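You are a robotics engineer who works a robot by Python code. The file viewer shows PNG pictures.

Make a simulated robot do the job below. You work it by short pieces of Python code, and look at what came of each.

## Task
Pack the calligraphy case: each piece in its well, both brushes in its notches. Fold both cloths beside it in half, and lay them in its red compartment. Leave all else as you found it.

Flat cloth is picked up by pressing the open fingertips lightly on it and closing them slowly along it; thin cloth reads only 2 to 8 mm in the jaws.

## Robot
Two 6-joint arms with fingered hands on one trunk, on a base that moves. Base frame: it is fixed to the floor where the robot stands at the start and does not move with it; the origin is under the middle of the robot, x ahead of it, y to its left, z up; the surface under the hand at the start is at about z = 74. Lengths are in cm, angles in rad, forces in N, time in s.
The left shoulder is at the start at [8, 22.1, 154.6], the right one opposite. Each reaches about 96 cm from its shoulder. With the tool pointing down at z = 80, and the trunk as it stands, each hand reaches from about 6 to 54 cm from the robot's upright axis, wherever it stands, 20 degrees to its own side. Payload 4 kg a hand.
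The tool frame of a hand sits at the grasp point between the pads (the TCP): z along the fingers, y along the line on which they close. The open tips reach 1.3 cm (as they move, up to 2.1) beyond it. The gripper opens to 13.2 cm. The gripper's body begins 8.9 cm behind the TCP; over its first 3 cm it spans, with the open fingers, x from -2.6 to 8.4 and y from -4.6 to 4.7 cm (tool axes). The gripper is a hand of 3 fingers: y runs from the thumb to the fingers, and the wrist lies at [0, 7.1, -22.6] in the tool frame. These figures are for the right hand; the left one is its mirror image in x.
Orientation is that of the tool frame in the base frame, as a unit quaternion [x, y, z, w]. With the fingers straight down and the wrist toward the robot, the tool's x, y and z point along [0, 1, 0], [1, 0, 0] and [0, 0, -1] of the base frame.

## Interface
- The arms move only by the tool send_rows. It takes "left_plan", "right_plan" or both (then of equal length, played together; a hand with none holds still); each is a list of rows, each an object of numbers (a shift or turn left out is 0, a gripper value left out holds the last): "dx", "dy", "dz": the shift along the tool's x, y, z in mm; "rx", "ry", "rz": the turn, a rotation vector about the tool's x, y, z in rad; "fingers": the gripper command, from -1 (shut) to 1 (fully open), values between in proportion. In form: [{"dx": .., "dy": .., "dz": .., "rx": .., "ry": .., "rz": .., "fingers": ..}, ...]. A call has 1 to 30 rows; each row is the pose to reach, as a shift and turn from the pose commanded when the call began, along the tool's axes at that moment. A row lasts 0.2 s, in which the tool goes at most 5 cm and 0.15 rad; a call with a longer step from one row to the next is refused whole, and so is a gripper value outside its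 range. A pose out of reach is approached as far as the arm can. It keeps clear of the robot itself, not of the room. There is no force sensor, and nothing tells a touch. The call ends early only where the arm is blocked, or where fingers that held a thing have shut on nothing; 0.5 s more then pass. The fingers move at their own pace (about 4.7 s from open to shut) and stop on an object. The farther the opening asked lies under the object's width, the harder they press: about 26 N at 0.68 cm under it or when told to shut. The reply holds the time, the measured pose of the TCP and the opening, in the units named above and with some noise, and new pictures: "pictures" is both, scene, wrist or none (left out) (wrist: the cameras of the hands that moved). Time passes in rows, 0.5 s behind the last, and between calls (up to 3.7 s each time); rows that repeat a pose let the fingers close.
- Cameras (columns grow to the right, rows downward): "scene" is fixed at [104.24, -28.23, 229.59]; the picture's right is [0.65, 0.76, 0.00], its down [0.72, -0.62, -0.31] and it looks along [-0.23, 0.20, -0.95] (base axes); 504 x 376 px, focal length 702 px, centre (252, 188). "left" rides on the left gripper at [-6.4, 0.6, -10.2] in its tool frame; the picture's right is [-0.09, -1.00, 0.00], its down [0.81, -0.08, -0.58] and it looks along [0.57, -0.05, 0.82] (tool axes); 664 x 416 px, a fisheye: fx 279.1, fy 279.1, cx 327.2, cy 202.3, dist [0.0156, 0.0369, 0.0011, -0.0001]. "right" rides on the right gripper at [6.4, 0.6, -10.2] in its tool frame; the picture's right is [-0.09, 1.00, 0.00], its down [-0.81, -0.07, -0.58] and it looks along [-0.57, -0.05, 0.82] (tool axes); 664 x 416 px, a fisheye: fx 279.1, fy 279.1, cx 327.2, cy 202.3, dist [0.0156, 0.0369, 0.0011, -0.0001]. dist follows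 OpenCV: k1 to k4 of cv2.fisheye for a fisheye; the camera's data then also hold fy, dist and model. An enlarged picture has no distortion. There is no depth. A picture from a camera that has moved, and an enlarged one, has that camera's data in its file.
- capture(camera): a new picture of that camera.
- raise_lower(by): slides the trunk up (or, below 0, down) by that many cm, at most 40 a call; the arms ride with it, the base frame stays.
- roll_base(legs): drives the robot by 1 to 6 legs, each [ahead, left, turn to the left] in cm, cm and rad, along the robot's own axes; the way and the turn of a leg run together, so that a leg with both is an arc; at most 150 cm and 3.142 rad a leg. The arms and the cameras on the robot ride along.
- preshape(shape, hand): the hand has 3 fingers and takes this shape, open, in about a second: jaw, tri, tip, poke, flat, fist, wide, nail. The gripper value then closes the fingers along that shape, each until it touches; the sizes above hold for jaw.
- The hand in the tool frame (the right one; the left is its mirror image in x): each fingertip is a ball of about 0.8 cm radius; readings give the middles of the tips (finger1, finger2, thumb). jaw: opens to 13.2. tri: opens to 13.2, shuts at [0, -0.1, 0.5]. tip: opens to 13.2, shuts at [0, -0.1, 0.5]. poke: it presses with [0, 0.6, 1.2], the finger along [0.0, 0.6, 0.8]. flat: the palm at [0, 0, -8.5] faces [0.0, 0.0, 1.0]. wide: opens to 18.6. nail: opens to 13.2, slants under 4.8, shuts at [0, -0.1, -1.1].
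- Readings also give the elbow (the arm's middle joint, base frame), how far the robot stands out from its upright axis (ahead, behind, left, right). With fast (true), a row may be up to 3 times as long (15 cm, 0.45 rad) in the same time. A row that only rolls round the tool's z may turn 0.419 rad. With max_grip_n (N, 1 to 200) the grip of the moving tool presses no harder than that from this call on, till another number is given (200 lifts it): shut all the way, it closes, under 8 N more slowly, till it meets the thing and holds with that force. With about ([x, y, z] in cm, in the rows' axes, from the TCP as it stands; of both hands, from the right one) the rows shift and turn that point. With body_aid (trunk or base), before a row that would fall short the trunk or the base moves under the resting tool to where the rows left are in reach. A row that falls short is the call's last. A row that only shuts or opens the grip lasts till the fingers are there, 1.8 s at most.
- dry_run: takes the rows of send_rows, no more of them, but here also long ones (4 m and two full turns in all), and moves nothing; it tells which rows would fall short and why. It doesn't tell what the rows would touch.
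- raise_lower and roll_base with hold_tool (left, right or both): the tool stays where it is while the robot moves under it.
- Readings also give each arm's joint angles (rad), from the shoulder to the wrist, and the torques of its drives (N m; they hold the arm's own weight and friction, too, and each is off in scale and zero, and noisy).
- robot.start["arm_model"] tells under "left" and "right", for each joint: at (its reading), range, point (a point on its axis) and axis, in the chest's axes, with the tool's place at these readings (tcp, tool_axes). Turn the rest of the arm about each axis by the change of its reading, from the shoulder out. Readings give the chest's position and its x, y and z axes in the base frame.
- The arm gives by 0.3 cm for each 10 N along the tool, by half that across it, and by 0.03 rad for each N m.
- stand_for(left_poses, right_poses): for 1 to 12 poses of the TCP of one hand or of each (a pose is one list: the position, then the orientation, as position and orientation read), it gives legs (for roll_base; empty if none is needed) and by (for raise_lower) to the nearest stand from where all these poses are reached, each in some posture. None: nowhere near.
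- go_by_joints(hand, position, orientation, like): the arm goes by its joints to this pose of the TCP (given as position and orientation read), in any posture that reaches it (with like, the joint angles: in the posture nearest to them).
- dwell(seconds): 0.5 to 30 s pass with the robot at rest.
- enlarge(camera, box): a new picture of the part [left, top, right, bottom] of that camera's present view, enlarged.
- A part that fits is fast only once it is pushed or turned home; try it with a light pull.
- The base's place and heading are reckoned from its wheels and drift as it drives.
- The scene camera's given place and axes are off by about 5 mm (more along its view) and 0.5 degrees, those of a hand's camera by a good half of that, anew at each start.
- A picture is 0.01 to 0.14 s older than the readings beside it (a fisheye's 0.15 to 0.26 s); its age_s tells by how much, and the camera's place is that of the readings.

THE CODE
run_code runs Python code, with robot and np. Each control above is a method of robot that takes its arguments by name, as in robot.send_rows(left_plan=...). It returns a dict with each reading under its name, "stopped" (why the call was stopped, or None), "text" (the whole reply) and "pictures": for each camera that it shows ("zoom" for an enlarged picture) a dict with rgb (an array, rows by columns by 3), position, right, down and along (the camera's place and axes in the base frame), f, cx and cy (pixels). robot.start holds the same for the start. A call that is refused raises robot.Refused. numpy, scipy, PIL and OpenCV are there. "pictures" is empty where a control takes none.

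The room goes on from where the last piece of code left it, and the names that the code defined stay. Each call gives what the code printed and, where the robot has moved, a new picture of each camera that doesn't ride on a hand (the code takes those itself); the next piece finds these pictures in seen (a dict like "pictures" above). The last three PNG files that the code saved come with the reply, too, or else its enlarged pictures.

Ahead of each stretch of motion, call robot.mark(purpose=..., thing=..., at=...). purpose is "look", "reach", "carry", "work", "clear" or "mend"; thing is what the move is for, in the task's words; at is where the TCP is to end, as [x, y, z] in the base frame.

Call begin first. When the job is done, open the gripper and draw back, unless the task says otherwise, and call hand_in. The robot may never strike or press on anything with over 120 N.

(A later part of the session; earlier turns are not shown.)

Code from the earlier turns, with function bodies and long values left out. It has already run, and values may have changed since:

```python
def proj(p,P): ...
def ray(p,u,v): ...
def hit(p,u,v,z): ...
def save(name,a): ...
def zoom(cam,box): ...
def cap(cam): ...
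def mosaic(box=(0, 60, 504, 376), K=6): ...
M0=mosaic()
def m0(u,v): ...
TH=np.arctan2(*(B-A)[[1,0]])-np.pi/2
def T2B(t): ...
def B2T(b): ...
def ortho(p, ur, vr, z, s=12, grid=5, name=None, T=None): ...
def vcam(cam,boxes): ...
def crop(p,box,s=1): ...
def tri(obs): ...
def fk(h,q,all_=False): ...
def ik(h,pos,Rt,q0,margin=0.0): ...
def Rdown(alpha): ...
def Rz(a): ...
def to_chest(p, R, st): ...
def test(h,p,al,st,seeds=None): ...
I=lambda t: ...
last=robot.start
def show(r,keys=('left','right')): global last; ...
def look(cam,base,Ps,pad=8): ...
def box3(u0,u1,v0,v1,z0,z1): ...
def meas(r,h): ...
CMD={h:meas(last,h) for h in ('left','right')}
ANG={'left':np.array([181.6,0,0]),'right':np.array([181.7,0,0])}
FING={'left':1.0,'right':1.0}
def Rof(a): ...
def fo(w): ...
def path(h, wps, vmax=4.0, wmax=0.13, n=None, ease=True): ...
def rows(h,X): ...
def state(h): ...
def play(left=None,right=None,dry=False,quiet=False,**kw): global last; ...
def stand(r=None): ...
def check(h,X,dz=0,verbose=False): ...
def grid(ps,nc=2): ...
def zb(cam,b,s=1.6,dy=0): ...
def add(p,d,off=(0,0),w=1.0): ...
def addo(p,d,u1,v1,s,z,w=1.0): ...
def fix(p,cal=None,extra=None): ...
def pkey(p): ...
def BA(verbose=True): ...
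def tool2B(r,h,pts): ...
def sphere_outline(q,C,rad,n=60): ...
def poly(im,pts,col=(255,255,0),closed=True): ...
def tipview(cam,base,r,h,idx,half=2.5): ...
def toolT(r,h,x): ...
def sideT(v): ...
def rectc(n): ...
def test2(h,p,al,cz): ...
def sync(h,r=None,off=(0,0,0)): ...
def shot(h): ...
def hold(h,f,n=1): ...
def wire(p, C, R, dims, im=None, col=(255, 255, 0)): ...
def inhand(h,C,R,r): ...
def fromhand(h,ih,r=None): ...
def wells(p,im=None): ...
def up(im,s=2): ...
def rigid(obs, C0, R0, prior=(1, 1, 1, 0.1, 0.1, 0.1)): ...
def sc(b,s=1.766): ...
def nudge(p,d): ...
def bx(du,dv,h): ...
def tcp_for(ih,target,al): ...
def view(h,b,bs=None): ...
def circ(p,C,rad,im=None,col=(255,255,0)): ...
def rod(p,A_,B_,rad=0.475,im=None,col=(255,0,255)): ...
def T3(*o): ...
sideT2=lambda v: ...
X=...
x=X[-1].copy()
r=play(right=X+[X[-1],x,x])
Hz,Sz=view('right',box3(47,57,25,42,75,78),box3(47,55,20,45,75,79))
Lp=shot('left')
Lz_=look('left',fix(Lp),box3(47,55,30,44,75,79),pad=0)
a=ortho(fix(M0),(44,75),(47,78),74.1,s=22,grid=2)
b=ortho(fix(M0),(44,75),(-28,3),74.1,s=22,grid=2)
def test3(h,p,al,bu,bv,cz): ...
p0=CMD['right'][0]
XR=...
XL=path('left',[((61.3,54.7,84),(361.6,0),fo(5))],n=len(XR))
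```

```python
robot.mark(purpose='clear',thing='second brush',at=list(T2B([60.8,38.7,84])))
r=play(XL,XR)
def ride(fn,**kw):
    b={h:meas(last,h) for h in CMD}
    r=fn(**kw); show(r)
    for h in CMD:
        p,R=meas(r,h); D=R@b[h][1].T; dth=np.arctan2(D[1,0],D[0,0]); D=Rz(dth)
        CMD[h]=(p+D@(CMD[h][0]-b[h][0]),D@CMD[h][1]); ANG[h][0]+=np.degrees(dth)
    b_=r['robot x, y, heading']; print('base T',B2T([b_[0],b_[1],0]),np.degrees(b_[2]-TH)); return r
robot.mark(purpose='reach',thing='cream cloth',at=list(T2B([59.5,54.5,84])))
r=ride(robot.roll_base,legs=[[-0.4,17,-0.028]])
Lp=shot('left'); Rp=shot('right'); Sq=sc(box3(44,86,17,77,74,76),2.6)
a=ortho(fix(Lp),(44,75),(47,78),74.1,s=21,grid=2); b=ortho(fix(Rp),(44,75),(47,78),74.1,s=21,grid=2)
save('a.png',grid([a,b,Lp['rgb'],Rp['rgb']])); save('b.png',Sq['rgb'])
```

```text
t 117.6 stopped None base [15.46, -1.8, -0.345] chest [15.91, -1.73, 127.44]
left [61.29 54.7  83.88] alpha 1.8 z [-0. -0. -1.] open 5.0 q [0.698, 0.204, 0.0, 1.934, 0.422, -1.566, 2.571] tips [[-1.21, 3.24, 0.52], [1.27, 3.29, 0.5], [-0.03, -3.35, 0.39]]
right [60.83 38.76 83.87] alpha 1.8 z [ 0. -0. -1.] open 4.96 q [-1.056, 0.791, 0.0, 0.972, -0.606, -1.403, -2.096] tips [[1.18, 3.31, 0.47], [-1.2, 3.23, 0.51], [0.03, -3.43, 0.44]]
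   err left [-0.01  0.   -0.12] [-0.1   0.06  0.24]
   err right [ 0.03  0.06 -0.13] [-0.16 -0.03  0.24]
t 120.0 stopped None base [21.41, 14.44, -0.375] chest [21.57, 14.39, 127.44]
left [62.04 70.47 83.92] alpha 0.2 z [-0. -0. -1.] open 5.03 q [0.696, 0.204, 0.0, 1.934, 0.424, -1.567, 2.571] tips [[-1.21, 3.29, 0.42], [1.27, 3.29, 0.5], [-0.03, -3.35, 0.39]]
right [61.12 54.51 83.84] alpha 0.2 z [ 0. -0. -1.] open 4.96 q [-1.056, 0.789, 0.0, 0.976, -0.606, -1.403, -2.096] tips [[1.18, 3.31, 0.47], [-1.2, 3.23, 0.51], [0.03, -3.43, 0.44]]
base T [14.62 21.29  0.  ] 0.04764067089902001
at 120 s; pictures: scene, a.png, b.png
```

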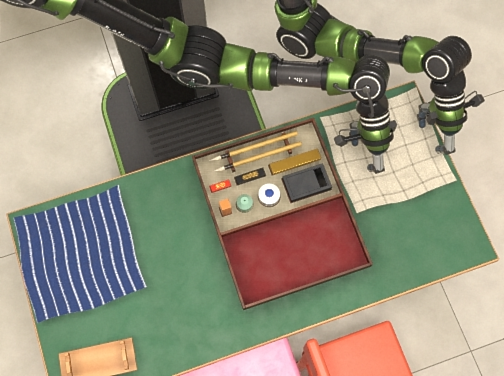

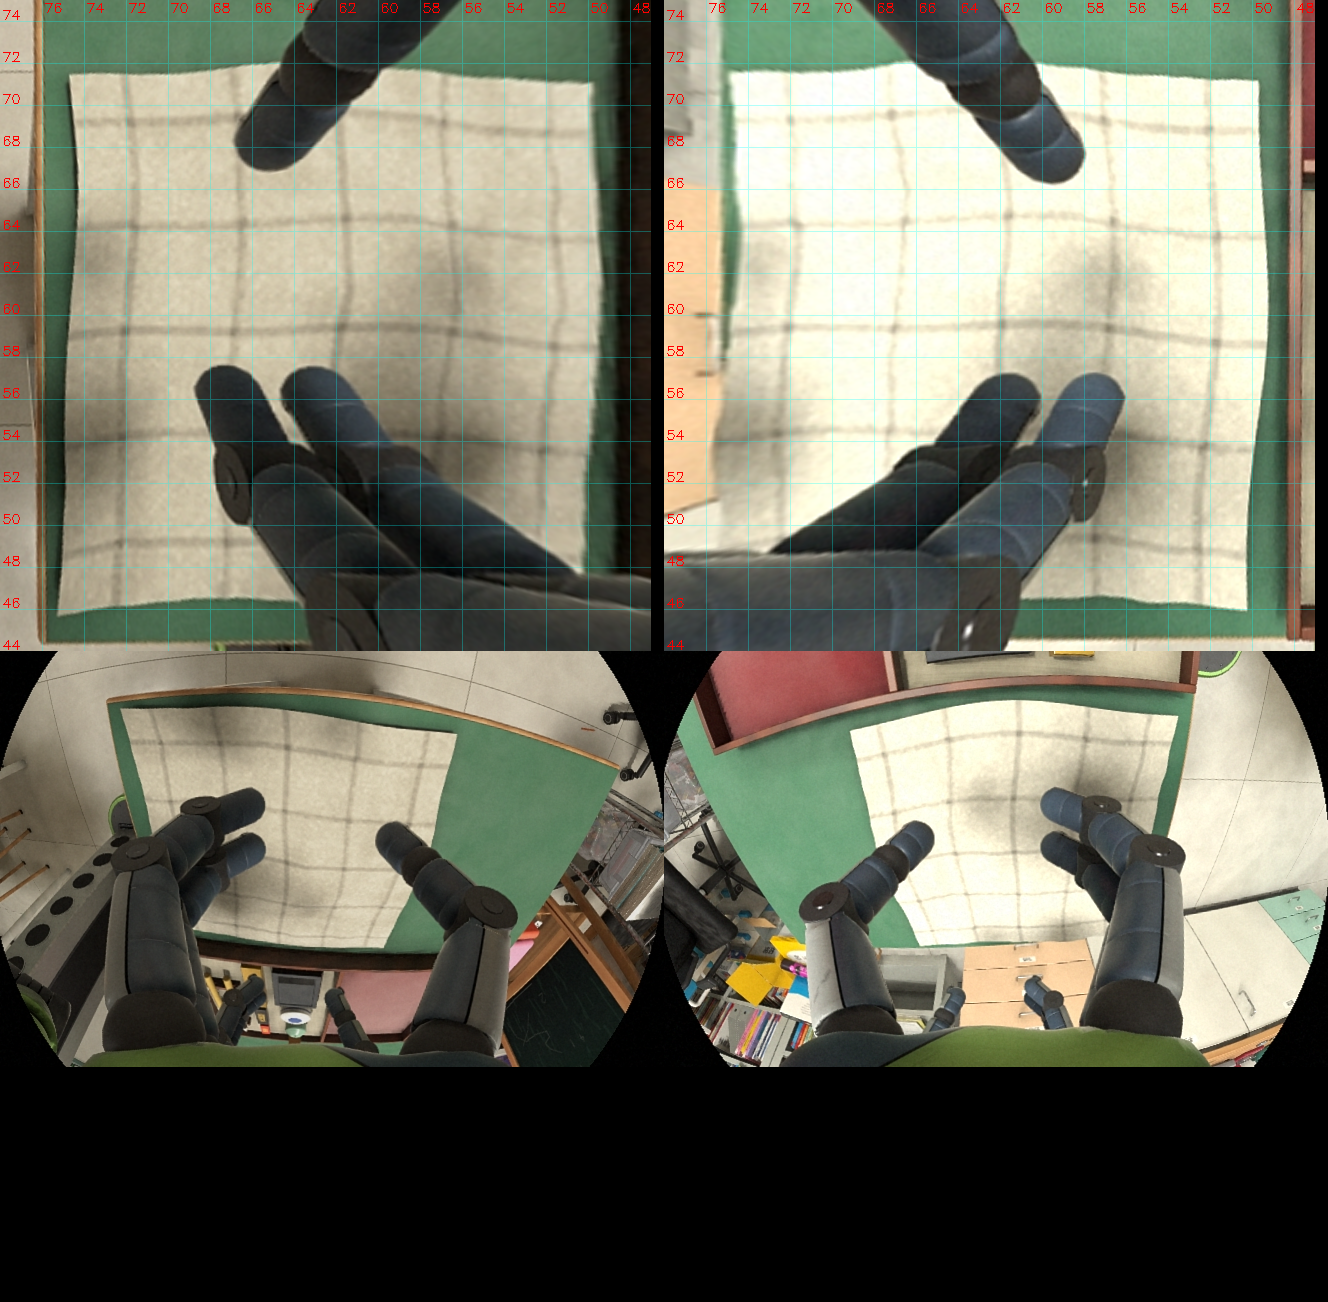

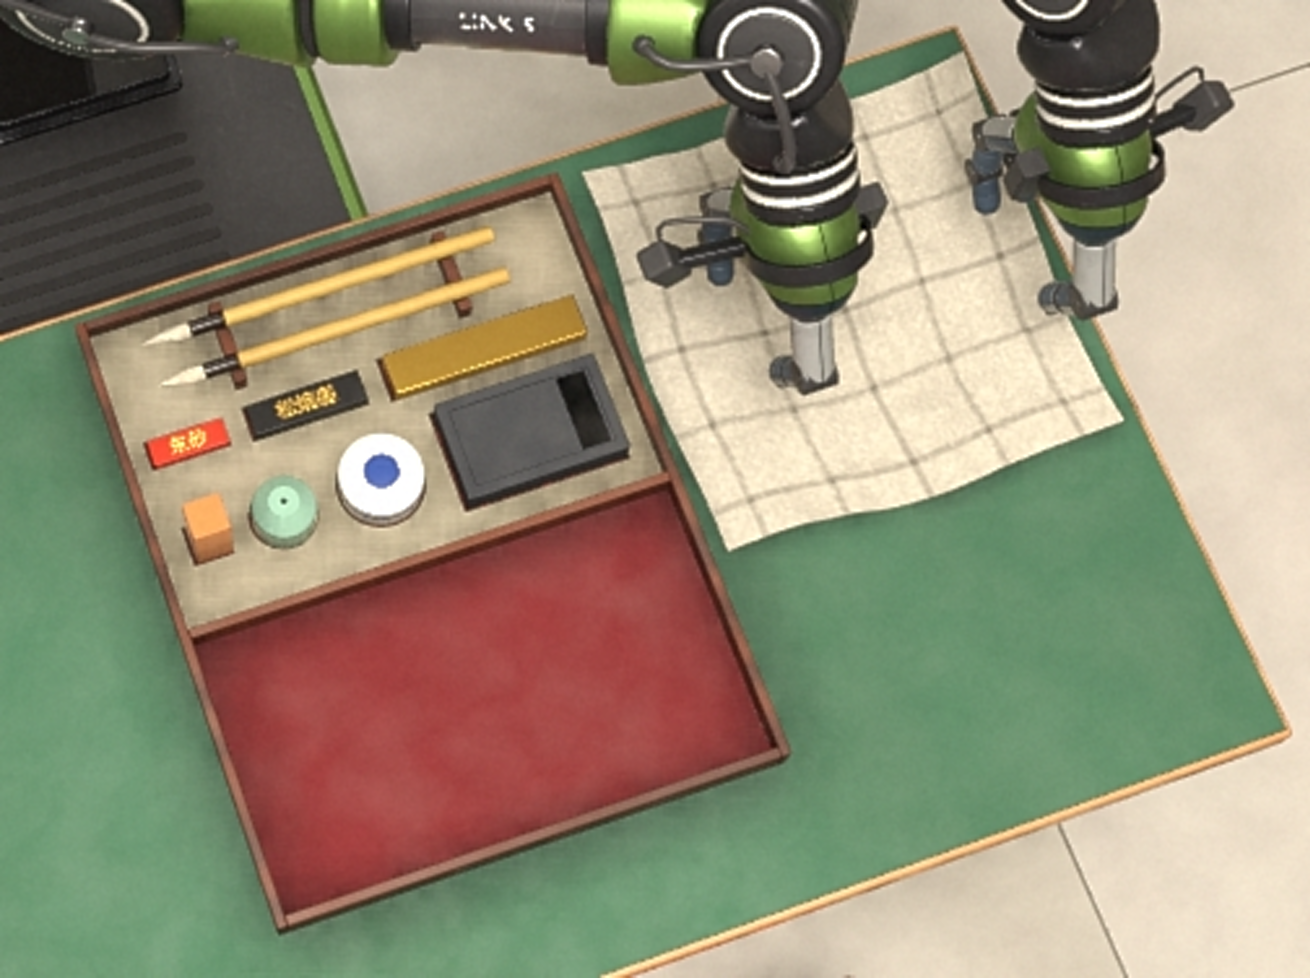

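```python
robot.mark(purpose='reach',thing='cream cloth',at=list(T2B([58.8,54,75.7])))
XL=path('left',[((59.35,70,78),(360,0),fo(4.7)),((59.3,70,75.75),(360,0),None,3.5)],vmax=3)
XR=path('right',[((58.85,54,78),(360,0),fo(4.7)),((58.8,54,75.75),(360,0),None,3.5)],vmax=3,n=len(XL))
r=play(XL,XR,max_grip_n=200); print(r['left_joint torques'],r['right_joint torques'])
def both(bl,br):
    Lp=shot('left'); Rp=shot('right')
    return look('left',fix(Lp),bl,pad=0),look('right',fix(Rp),br,pad=0),Lp,Rp
def near(h,d=5,z0=74,z1=77):
    p=CMD[h][0]; return box3(p[0]-d,p[0]+d,p[1]-3,p[1]+3,z0,z1)
v4=both(near('left'),near('right')); save('a.png',grid(v4[:2]))
```

```text
t 121.7 stopped None base [21.4, 14.43, -0.375] chest [21.57, 14.43, 127.44]
left [59.3  70.04 75.64] alpha 0.2 z [-0. -0. -1.] open 4.79 q [0.733, 0.07, 0.0, 1.848, 0.45, -1.382, 2.449] tips [[-1.16, 3.13, 0.43], [1.26, 3.17, 0.52], [0.0, -3.25, 0.36]]
right [58.86 54.06 75.63] alpha 0.2 z [ 0. -0. -1.] open 4.66 q [-1.084, 0.733, 0.0, 0.838, -0.641, -1.264, -1.958] tips [[1.3, 3.1, 0.49], [-1.15, 3.07, 0.49], [-0.01, -3.19, 0.47]]
   err left [ 0.    0.04 -0.11] [-0.12  0.22  0.18]
   err right [ 0.06  0.06 -0.12] [-0.16 -0.03  0.18]
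[1.4, 13.46, 0.01, 5.62, 0.37, 0.79, 0.0] [-0.21, 19.75, -0.79, 6.92, -0.46, 0.33, 0.22]
at 122 s; pictures: scene, a.png
```

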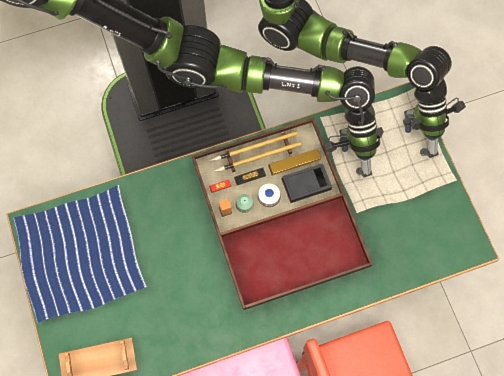

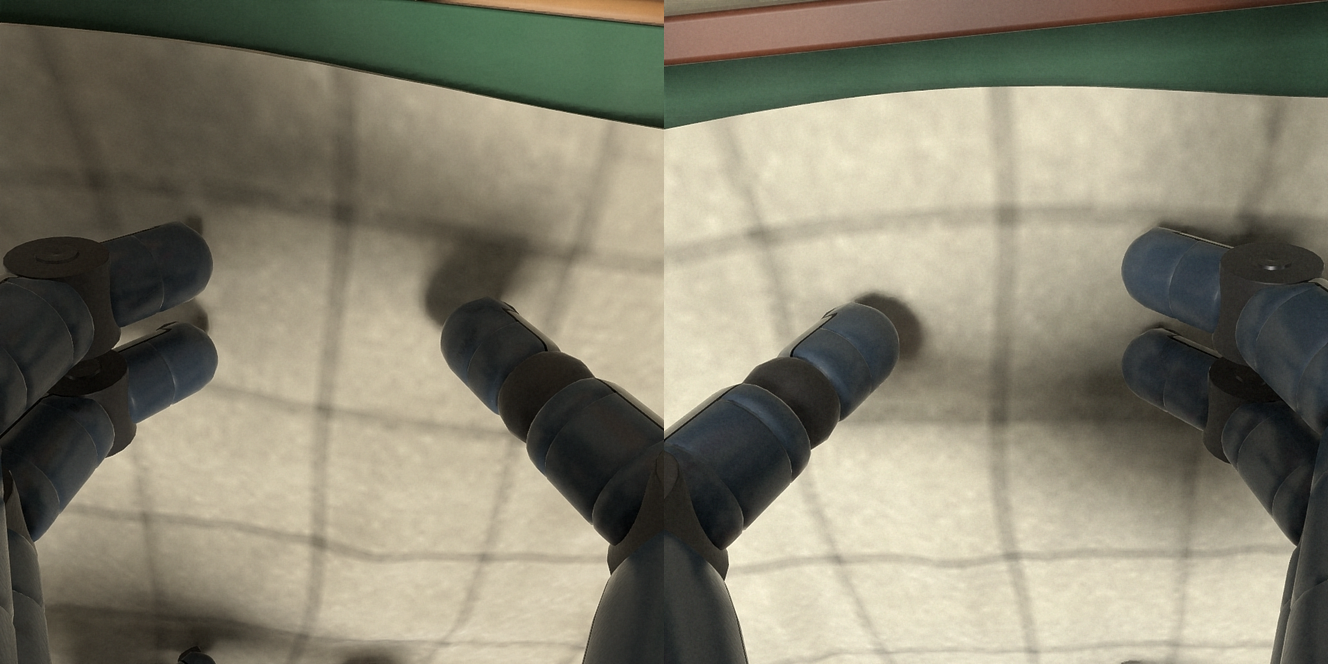

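```python
def dz(h,d,f=None):
    x=state(h); x[2]+=d
    if f is not None: x[6]=f
    return x
r=play([dz('left',-0.3)],[dz('right',-0.3)]); print(r['left_joint torques'],r['right_joint torques'])
v4=both(near('left'),near('right')); save('a.png',grid(v4[:2]))
```

```text
t 122.2 stopped None base [21.4, 14.43, -0.375] chest [21.48, 14.38, 127.46]
left [59.25 70.04 75.51] alpha 0.2 z [-0. -0. -1.] open 4.79 q [0.733, 0.068, 0.0, 1.845, 0.452, -1.375, 2.445] tips [[-1.16, 3.13, 0.43], [1.26, 3.17, 0.52], [0.0, -3.25, 0.36]]
right [58.83 54.07 75.52] alpha 0.2 z [ 0. -0. -1.] open 4.66 q [-1.084, 0.735, 0.0, 0.829, -0.642, -1.258, -1.953] tips [[1.3, 3.1, 0.49], [-1.15, 3.07, 0.49], [-0.03, -3.22, 0.43]]
   err left [-0.05  0.04  0.06] [-0.03  0.16  0.18]
   err right [0.03 0.07 0.07] [-0.06 -0.09  0.18]
[0.89, 12.4, 0.22, 4.03, 0.24, 0.42, 0.08] [-0.75, 18.27, -0.87, 5.66, -0.14, 0.32, 0.36]
at 122 s; pictures: scene, a.png
```

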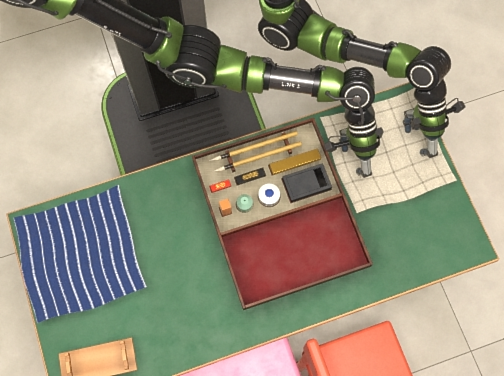

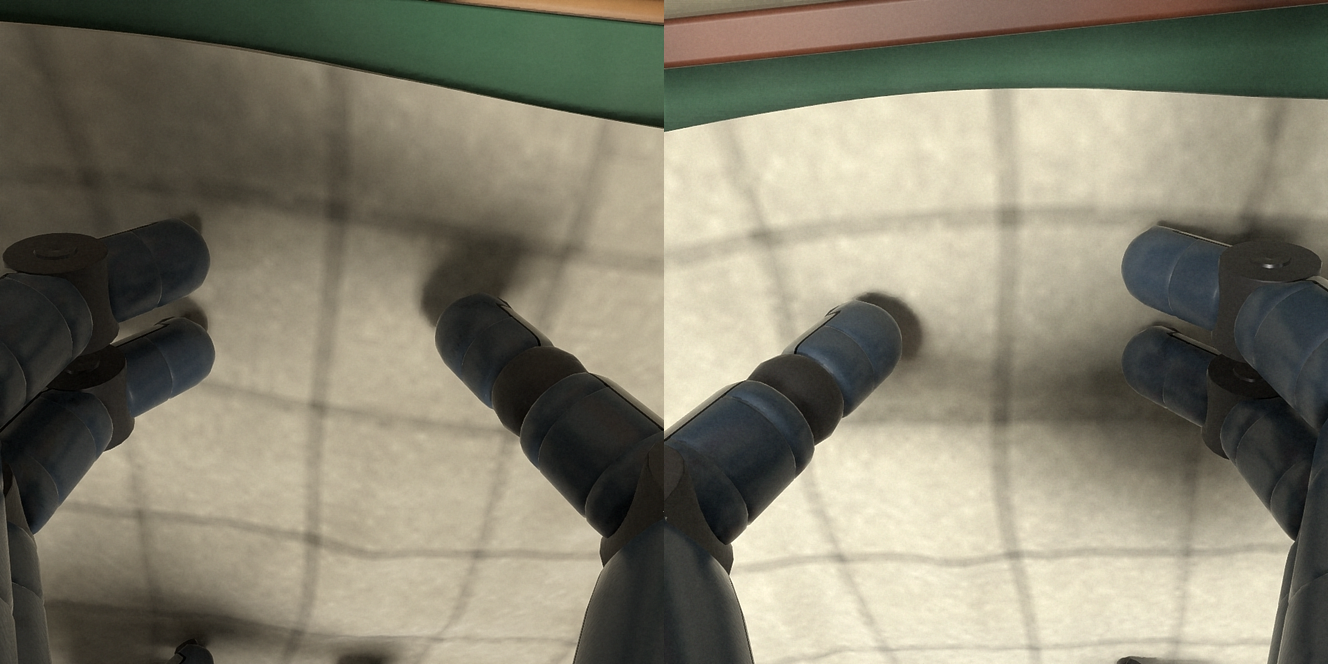

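```python
def side(cam,h,d=5.5,z0=73.5,z1=78):
    p=shot(cam); c=CMD[h][0]; return look(cam,fix(p),box3(c[0]-d,c[0]+d,c[1]-1,c[1]+1,z0,z1),pad=0)
sl=side('left','right'); sr=side('right','left')
a=ortho(fix(sl),(73,78),(53.5,64.5),0,s=60,grid=0.5,T=sideT(54.07)); b=ortho(fix(sr),(73,78),(53.5,64.5),0,s=60,grid=0.5,T=sideT(70.04))
c_=ortho(fix(sl),(73,78),(53.5,64.5),0,s=60,grid=0.5,T=sideT(55.27)); d=ortho(fix(sr),(73,78),(53.5,64.5),0,s=60,grid=0.5,T=sideT(68.84))
save('a.png',np.vstack([grid([sl,sr])[:,:1320],grid([a,b,c_,d])]))
```

```text
at 122 s; pictures: a.png
```

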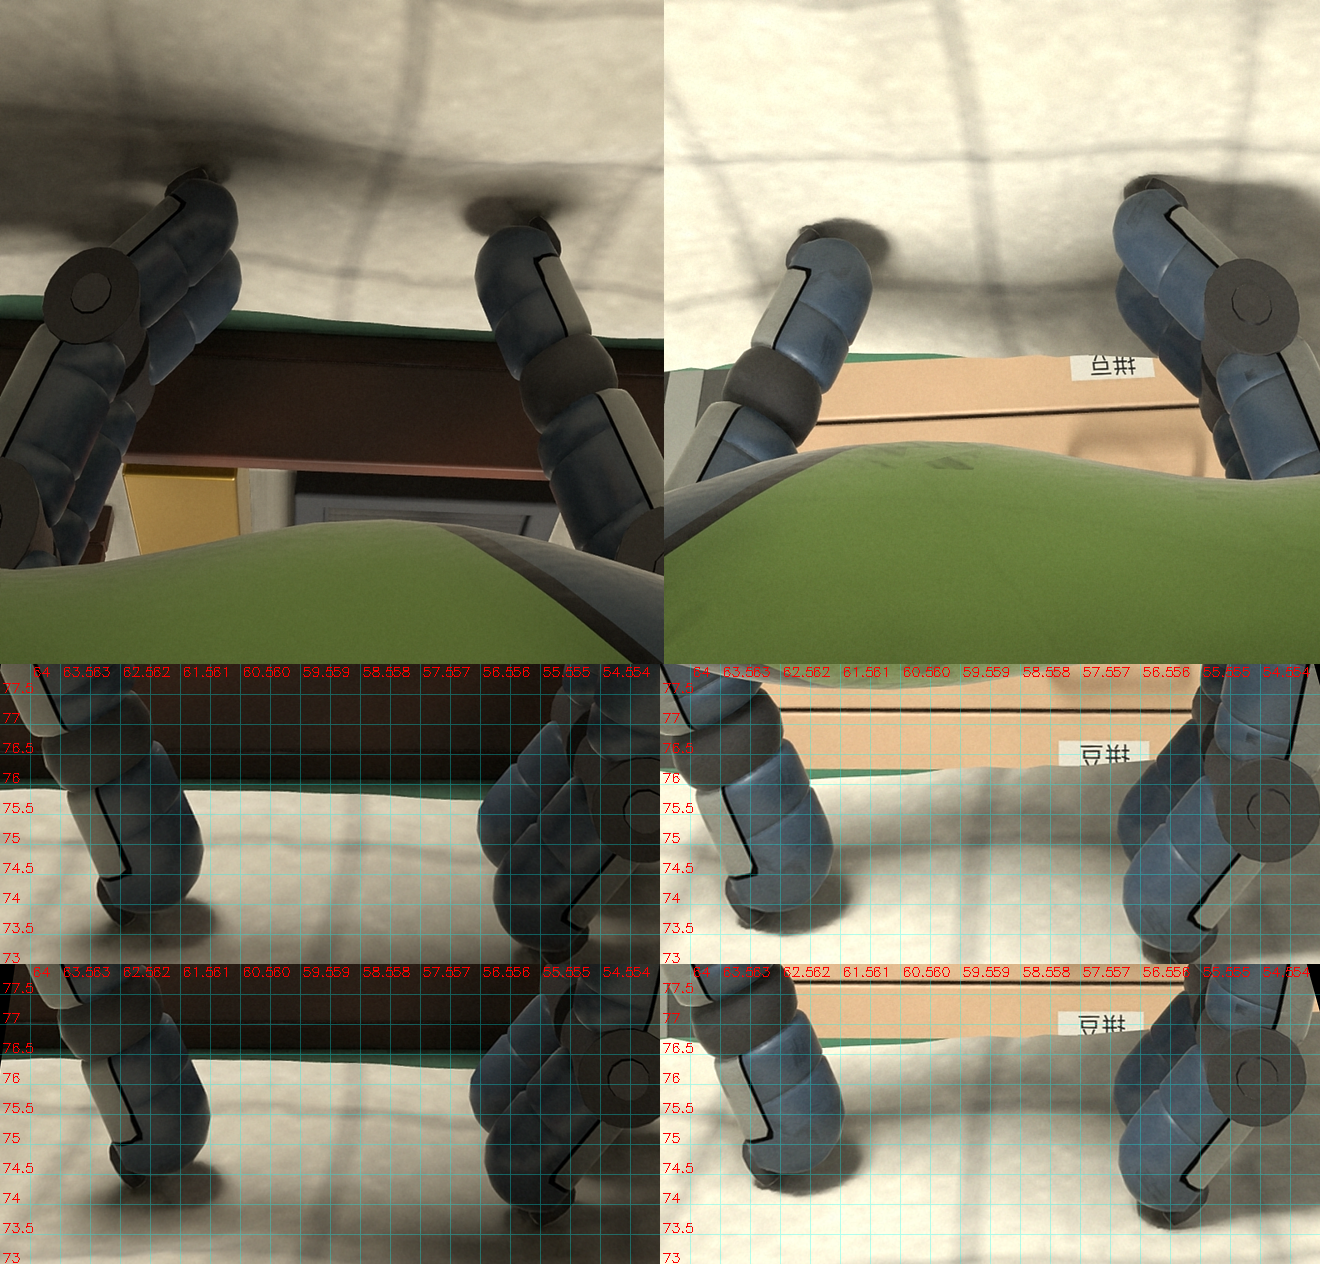

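```python
robot.mark(purpose='work',thing='cream cloth',at=list(T2B([58.8,54,75.5])))
ws=[4.2,3.7,3.2,2.7,2.2,1.7,1.2,0.6,0,0,0]
XL=[dz('left',0,fo(w)) for w in ws]; XR=[dz('right',0,fo(w)) for w in ws]
r=play(XL,XR); print(r['left_joint torques'],r['right_joint torques'])
v4=both(near('left'),near('right')); sl=side('left','right'); sr=side('right','left')
save('a.png',grid([v4[0],v4[1],sr,sl]))
Sq=sc(box3(45,74,48,77,74,76),2); save('b.png',Sq['rgb'])
```

```text
!! clock: 123.2
left_position: [80.81, 43.39, 75.46]
left_orientation: [-0.564, 0.826, 0.0, -0.001]
left_opening: 3.43
left_shape: jaw
left_fingertips: [[-1.28, 2.49, 0.47], [1.2, 2.29, 0.5], [-0.03, -2.54, 0.26]]
left_joint angles: [0.733, 0.068, 0.0, 1.845, 0.452, -1.375, 2.445]
left_joint torques: [1.49, 12.83, 0.3, 4.8, 0.28, 0.41, 0.07]
left_elbow: [42.7, 34.1, 90.3]
right_position: [74.59, 28.72, 75.46]
right_orientation: [-0.564, 0.826, -0.001, 0.0]
right_opening: 3.47
right_shape: jaw
right_fingertips: [[1.24, 2.38, 0.46], [-1.24, 2.4, 0.45], [0.07, -2.37, 0.27]]
right_joint angles: [-1.084, 0.735, 0.0, 0.827, -0.642, -1.257, -1.951]
right_joint torques: [-0.54, 17.65, -0.77, 5.59, -0.43, 0.14, 0.22]
right_elbow: [41.8, 9.0, 102.2]
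left joints allow a turn about the tool's z of: [1.047, -0.524]
right joints allow a turn about the tool's z of: [0.524, -0.873]
trunk travel left (down, up): [-52.7, 31.3]
robot x, y, heading: [21.41, 14.43, -0.375]
stands out: [51.0, 29.0, 58.0, 32.0]
chest position: [21.49, 14.39, 127.45]
chest axes: [[0.9306, -0.3661, -0.0014], [0.3661, 0.9306, -0.0016], [0.0019, 0.0009, 1.0]]
stopped in row 2 (left hand): the held thing left the tool; the commanded pose is now the measured one
t 123.2 stopped stopped in row 2 (left hand): the held thing left the tool; the commanded pose is now the measured one base [21.41, 14.43, -0.375] chest [21.49, 14.39, 127.45]
left [59.24 70.02 75.46] alpha 0.2 z [-0. -0. -1.] open 3.43 q [0.733, 0.068, 0.0, 1.845, 0.452, -1.375, 2.445] tips [[-1.28, 2.49, 0.47], [1.2, 2.29, 0.5], [-0.03, -2.54, 0.26]]
right [58.84 54.09 75.46] alpha 0.2 z [ 0. -0. -1.] open 3.47 q [-1.084, 0.735, 0.0, 0.827, -0.642, -1.257, -1.951] tips [[1.24, 2.38, 0.46], [-1.24, 2.4, 0.45], [0.07, -2.37, 0.27]]
   err left [0. 0. 0.] [0. 0. 0.]
   err right [0. 0. 0.] [0. 0. 0.]
[1.49, 12.83, 0.3, 4.8, 0.28, 0.41, 0.07] [-0.54, 17.65, -0.77, 5.59, -0.43, 0.14, 0.22]
at 123 s; pictures: scene, a.png, b.png
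```

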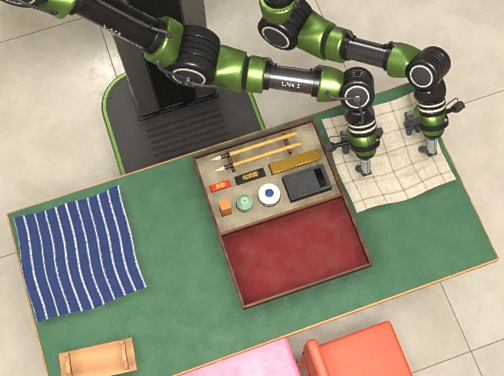

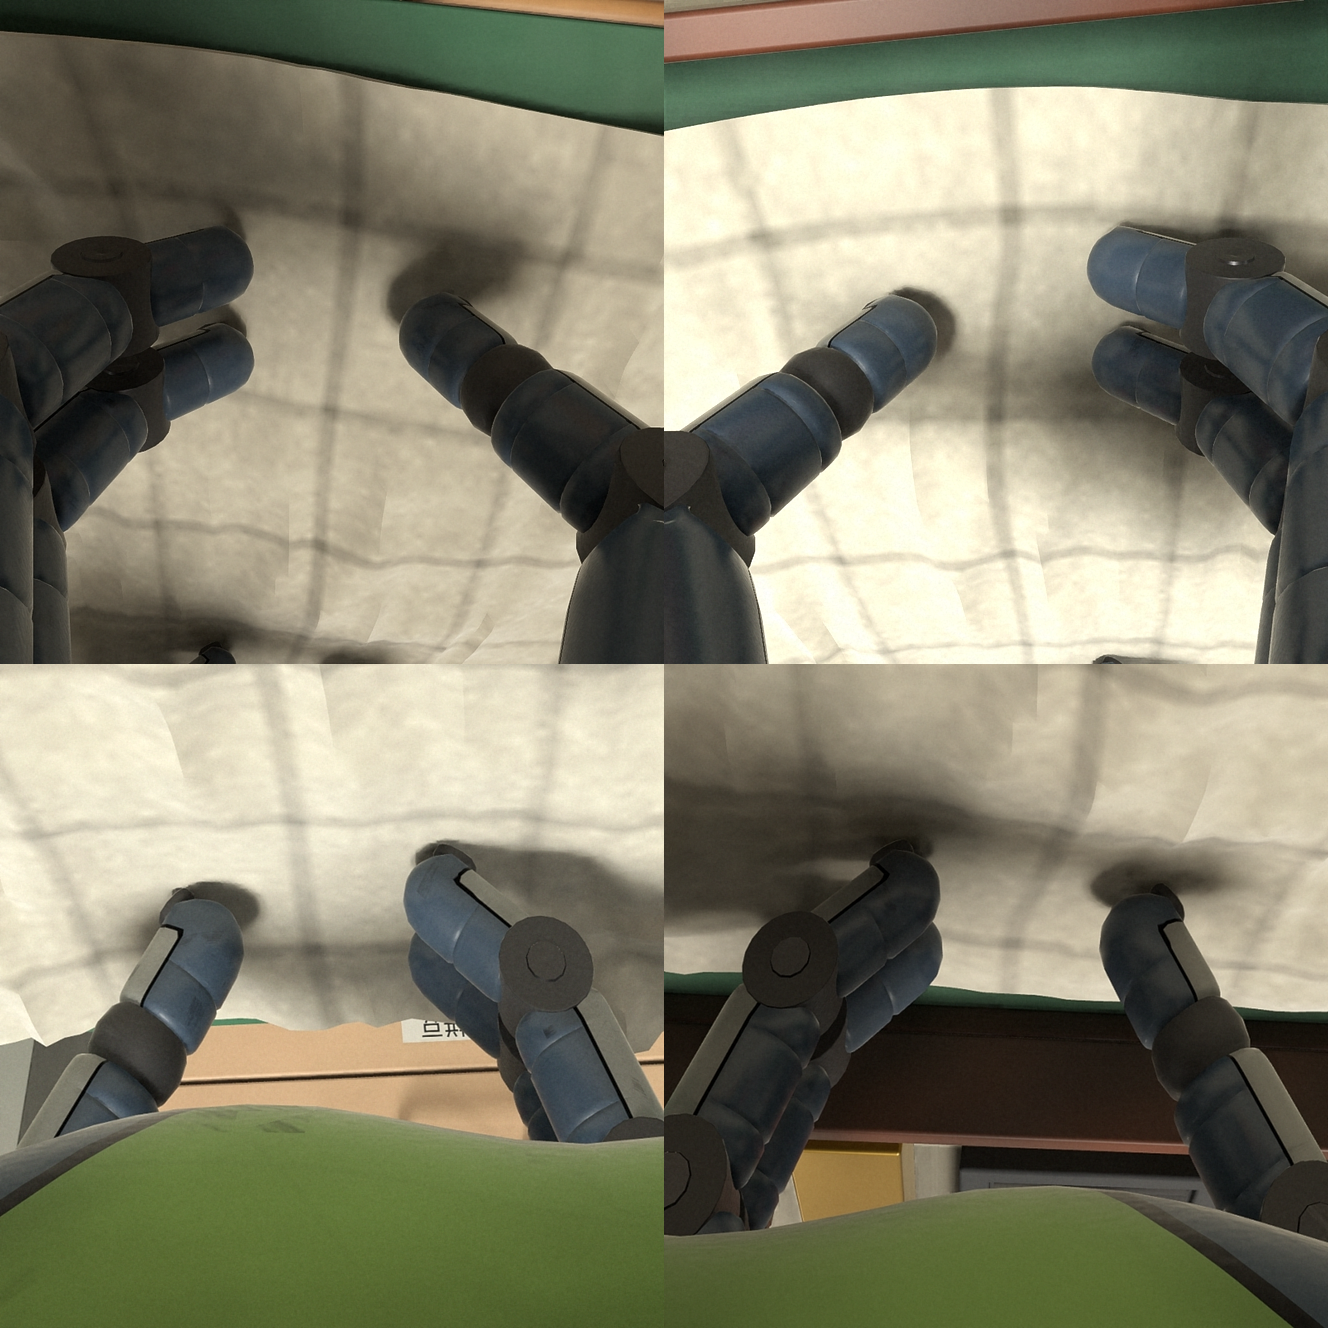

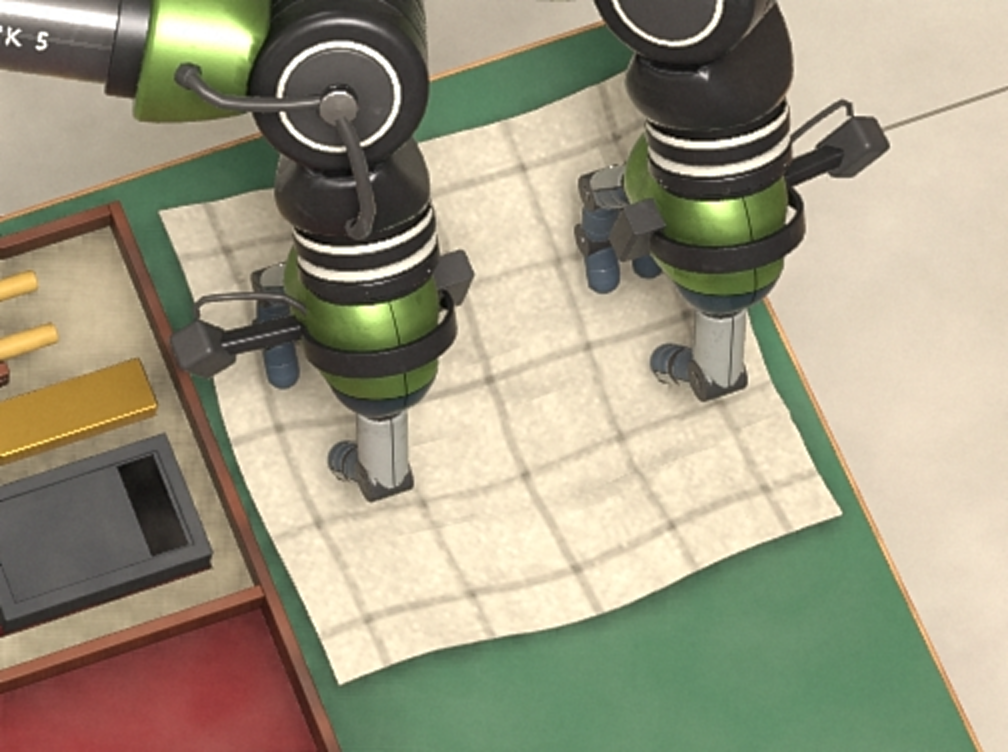

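```python
for h in CMD: FING[h]=fo(3.45)
def st2(h,d,lean,w):
    x=state(h); x[2]+=d; x[4]=lean; x[6]=fo(w); return x
ws=[3.45,3.45,3.0,2.6,2.2]
XL=[st2('left',-0.12,-2.5,w) for w in ws]; XR=[st2('right',-0.12,-2.5,w) for w in ws]
r=play(XL,XR); print(r['left_joint torques'],r['right_joint torques'])
v4=both(near('left'),near('right')); sl=side('left','right'); sr=side('right','left')
save('a.png',grid([v4[0],v4[1],sr,sl]))
```

```text
!! clock: 125.0
left_position: [80.64, 43.47, 75.58]
left_orientation: [-0.564, 0.825, 0.017, -0.012]
left_opening: 3.47
left_shape: jaw
left_fingertips: [[-1.12, 2.49, 0.53], [1.16, 2.51, 0.5], [-0.02, -2.46, 0.38]]
left_joint angles: [0.719, 0.086, 0.0, 1.833, 0.417, -1.407, 2.464]
left_joint torques: [0.92, 11.9, -0.05, 4.17, 0.63, 1.2, 0.0]
left_elbow: [43.3, 34.3, 90.4]
right_position: [74.53, 28.8, 75.62]
right_orientation: [-0.563, 0.826, 0.017, -0.011]
right_opening: 3.64
right_shape: jaw
right_fingertips: [[1.18, 2.53, 0.47], [-1.21, 2.49, 0.56], [0.04, -2.84, 0.4]]
right_joint angles: [-1.07, 0.754, 0.0, 0.803, -0.599, -1.26, -1.972]
right_joint torques: [0.74, 18.22, -0.73, 6.36, -0.55, 0.23, 0.15]
right_elbow: [42.4, 9.0, 102.7]
left joints allow a turn about the tool's z of: [1.047, -0.349]
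right joints allow a turn about the tool's z of: [0.349, -0.873]
trunk travel left (down, up): [-52.7, 31.3]
robot x, y, heading: [21.39, 14.43, -0.375]
stands out: [51.0, 29.0, 58.0, 32.0]
chest position: [21.37, 14.41, 127.44]
chest axes: [[0.9306, -0.3659, -0.0006], [0.3659, 0.9306, -0.0014], [0.0011, 0.0011, 1.0]]
stopped in row 2 (right hand): the held thing left the tool; the commanded pose is now the measured one
t 125.0 stopped stopped in row 2 (right hand): the held thing left the tool; the commanded pose is now the measured one base [21.39, 14.43, -0.375] chest [21.37, 14.41, 127.44]
left [59.06 70.03 75.58] alpha 0.2 z [-0.04 -0.   -1.  ] open 3.47 q [0.719, 0.086, 0.0, 1.833, 0.417, -1.407, 2.464] tips [[-1.12, 2.49, 0.53], [1.16, 2.51, 0.5], [-0.02, -2.46, 0.38]]
right [58.76 54.15 75.62] alpha 0.1 z [-0.04  0.   -1.  ] open 3.64 q [-1.07, 0.754, 0.0, 0.803, -0.599, -1.26, -1.972] tips [[1.18, 2.53, 0.47], [-1.21, 2.49, 0.56], [0.04, -2.84, 0.4]]
   err left [0. 0. 0.] [0. 0. 0.]
   err right [0. 0. 0.] [0. 0. 0.]
[0.92, 11.9, -0.05, 4.17, 0.63, 1.2, 0.0] [0.74, 18.22, -0.73, 6.36, -0.55, 0.23, 0.15]
at 125 s; pictures: scene, a.png
```

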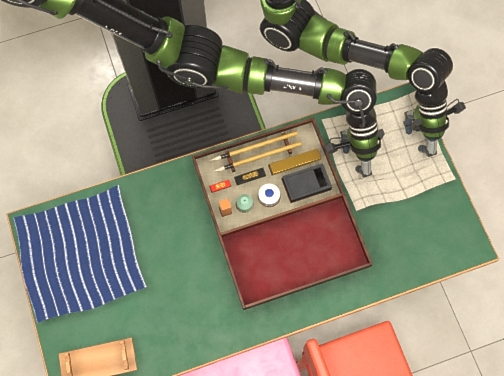

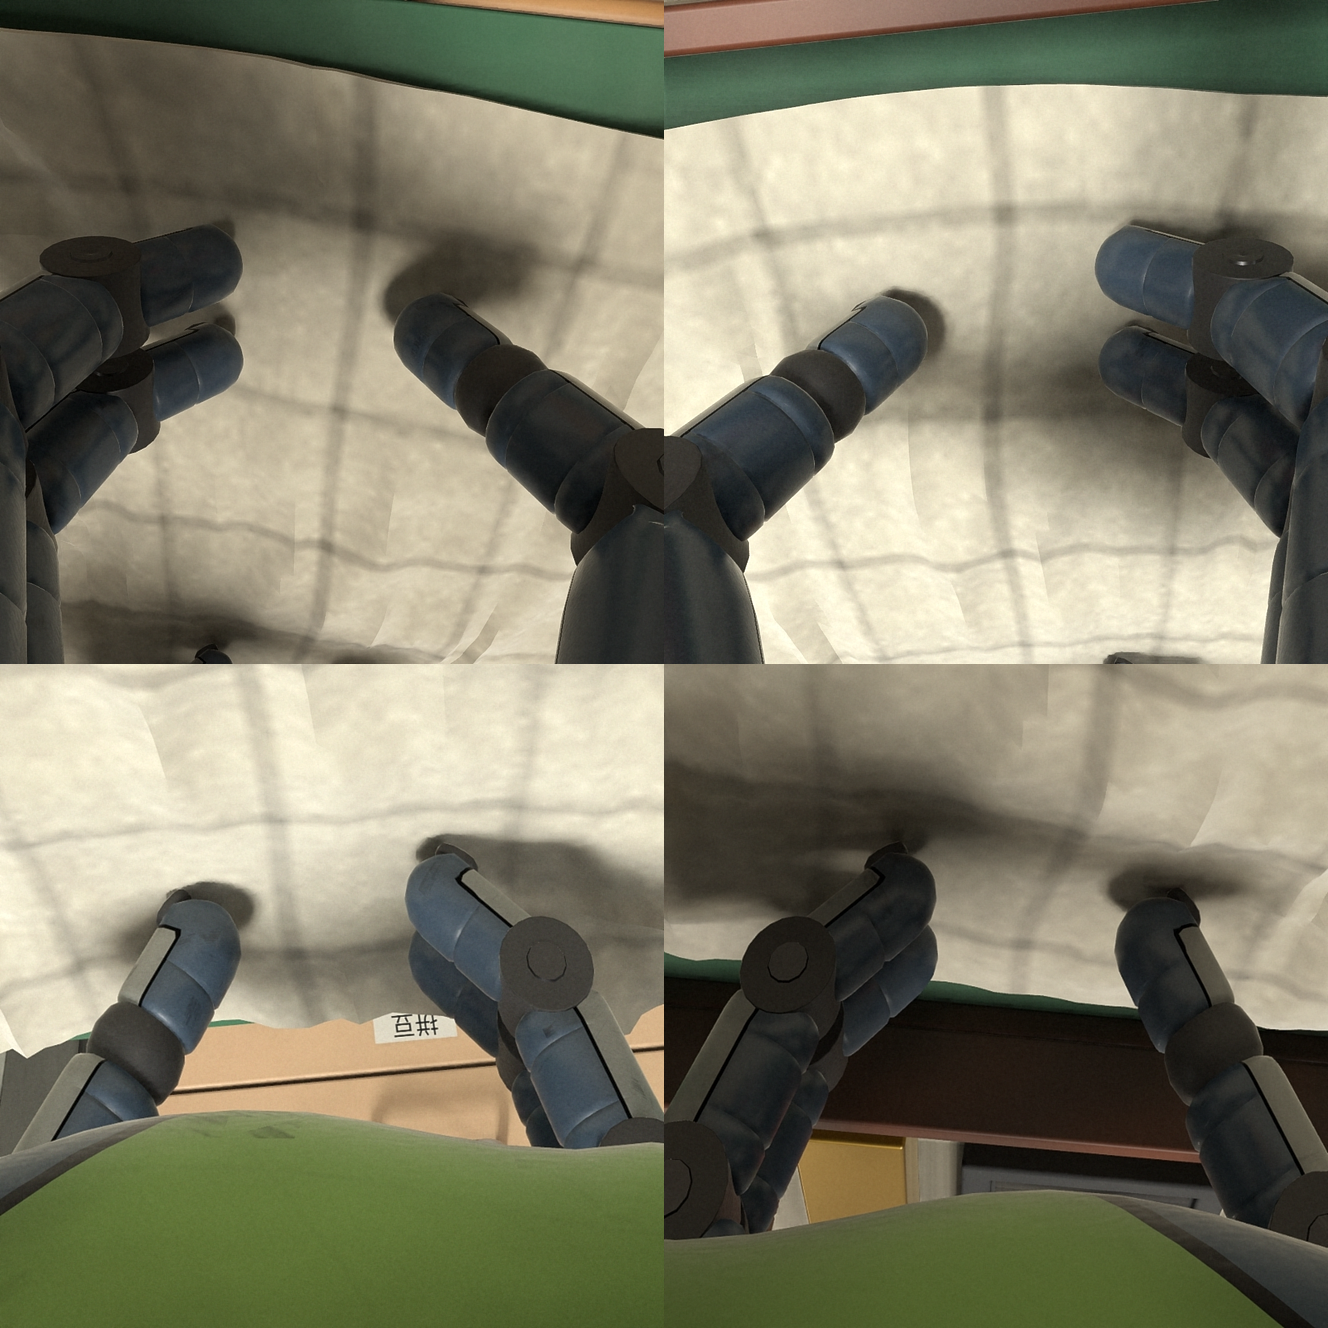

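```python
a=ortho(fix(v4[0]),(54,65),(65,76),73.9,s=55,grid=1); b=ortho(fix(v4[1]),(54,65),(48,59),73.9,s=55,grid=1)
save('a.png',grid([a,b]))
Sq=sc(box3(45,74,48,77,74,76),2); save('b.png',ortho(fix(Sq),(44,75),(47,78),74.0,s=26,grid=2))
```

```text
at 125 s; pictures: a.png, b.png
```

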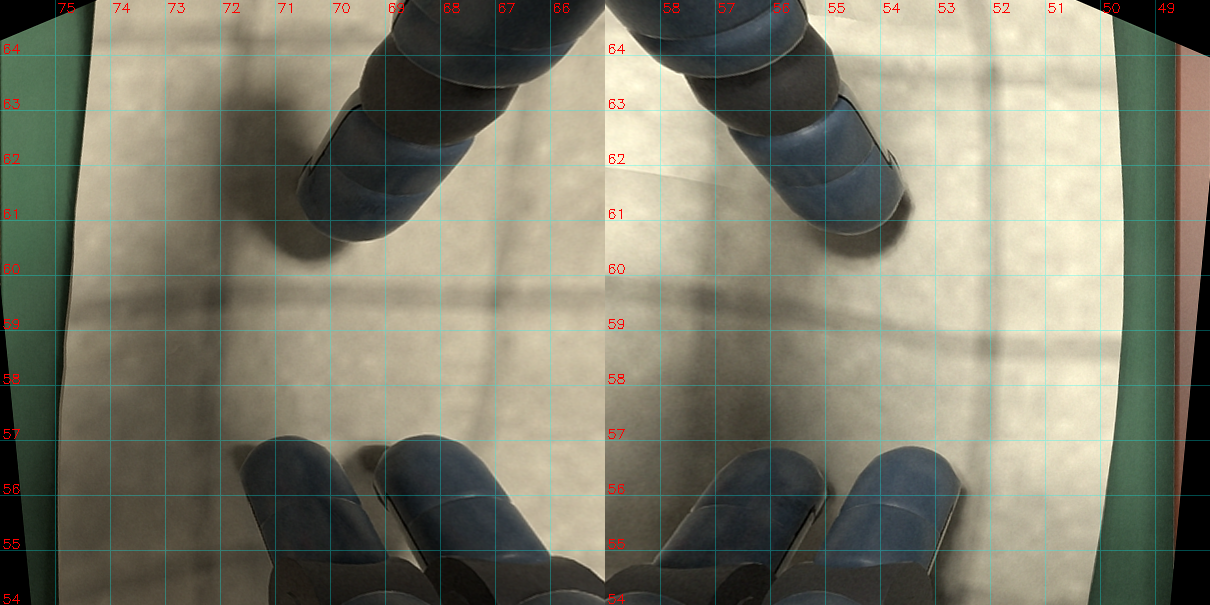

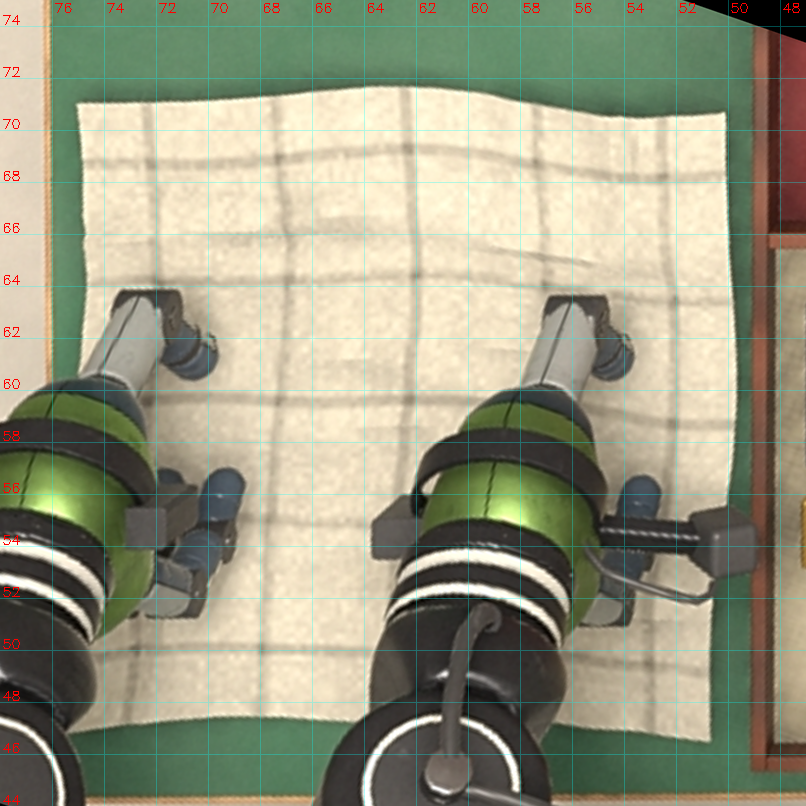

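```python
def pinch(pl,pr,ws,lean=-0.4,al=360.0):
    ws=list(ws)
    for it in range(6):
        XL=[np.r_[pl,al,lean,0,fo(w)] for w in ws]; XR=[np.r_[pr,al,lean,0,fo(w)] for w in ws]
        import io,contextlib
        buf=io.StringIO()
        with contextlib.redirect_stdout(buf): r=play(XL,XR,quiet=True)
        print('stopped',r['stopped'],r['left_opening'],r['right_opening'],r['left_position'][2],r['right_position'][2])
        if not r['stopped'] or 'left the tool' not in r['stopped']: break
        w0=max(r['left_opening'],r['right_opening']); ws=[w for w in ws if w<w0-0.25] or [0,0]
    show(r); print(r['left_joint torques'],r['right_joint torques']); return r
robot.mark(purpose='work',thing='cream cloth',at=list(T2B([58.85,54.05,75.4])))
r=pinch([59.35,70,75.28],[58.85,54.05,75.28],[3.5,3.0,2.5,2.0,1.5,1.0,0.4,0,0,0])
v4=both(near('left'),near('right')); sl=side('left','right'); sr=side('right','left')
save('a.png',grid([v4[0],v4[1],sr,sl]))
Sq=sc(box3(45,74,48,77,74,76),2); save('b.png',ortho(fix(Sq),(44,75),(47,78),74.0,s=26,grid=2))
```

```text
stopped stopped in row 3 (left hand): the held thing left the tool; the commanded pose is now the measured one 2.72 2.58 75.6 75.53
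stopped stopped in row 2 (right hand): the held thing left the tool; the commanded pose is now the measured one 2.41 1.7 75.56 75.57
stopped None 2.48 0.24 75.52 75.37
t 150.1 stopped None base [21.4, 14.43, -0.375] chest [21.44, 14.38, 127.43]
left [59.39 70.01 75.52] alpha 0.1 z [-0.  0. -1.] open 2.48 q [0.73, 0.072, 0.0, 1.841, 0.449, -1.374, 2.447] tips [[-1.18, 1.99, 0.48], [1.14, 1.92, 0.53], [-0.01, -2.12, 0.35]]
right [58.84 54.15 75.37] alpha 0.2 z [-0.    0.01 -1.  ] open 0.24 q [-1.08, 0.735, 0.0, 0.826, -0.634, -1.25, -1.951] tips [[1.17, 0.56, 0.37], [-1.2, 0.59, 0.4], [0.0, -0.59, 0.13]]
[1.67, 10.57, 0.1, 3.33, -0.29, 0.28, -0.14] [0.25, 15.87, -0.52, 4.55, -0.37, -0.31, 0.02]
at 150 s; pictures: scene, a.png, b.png
```

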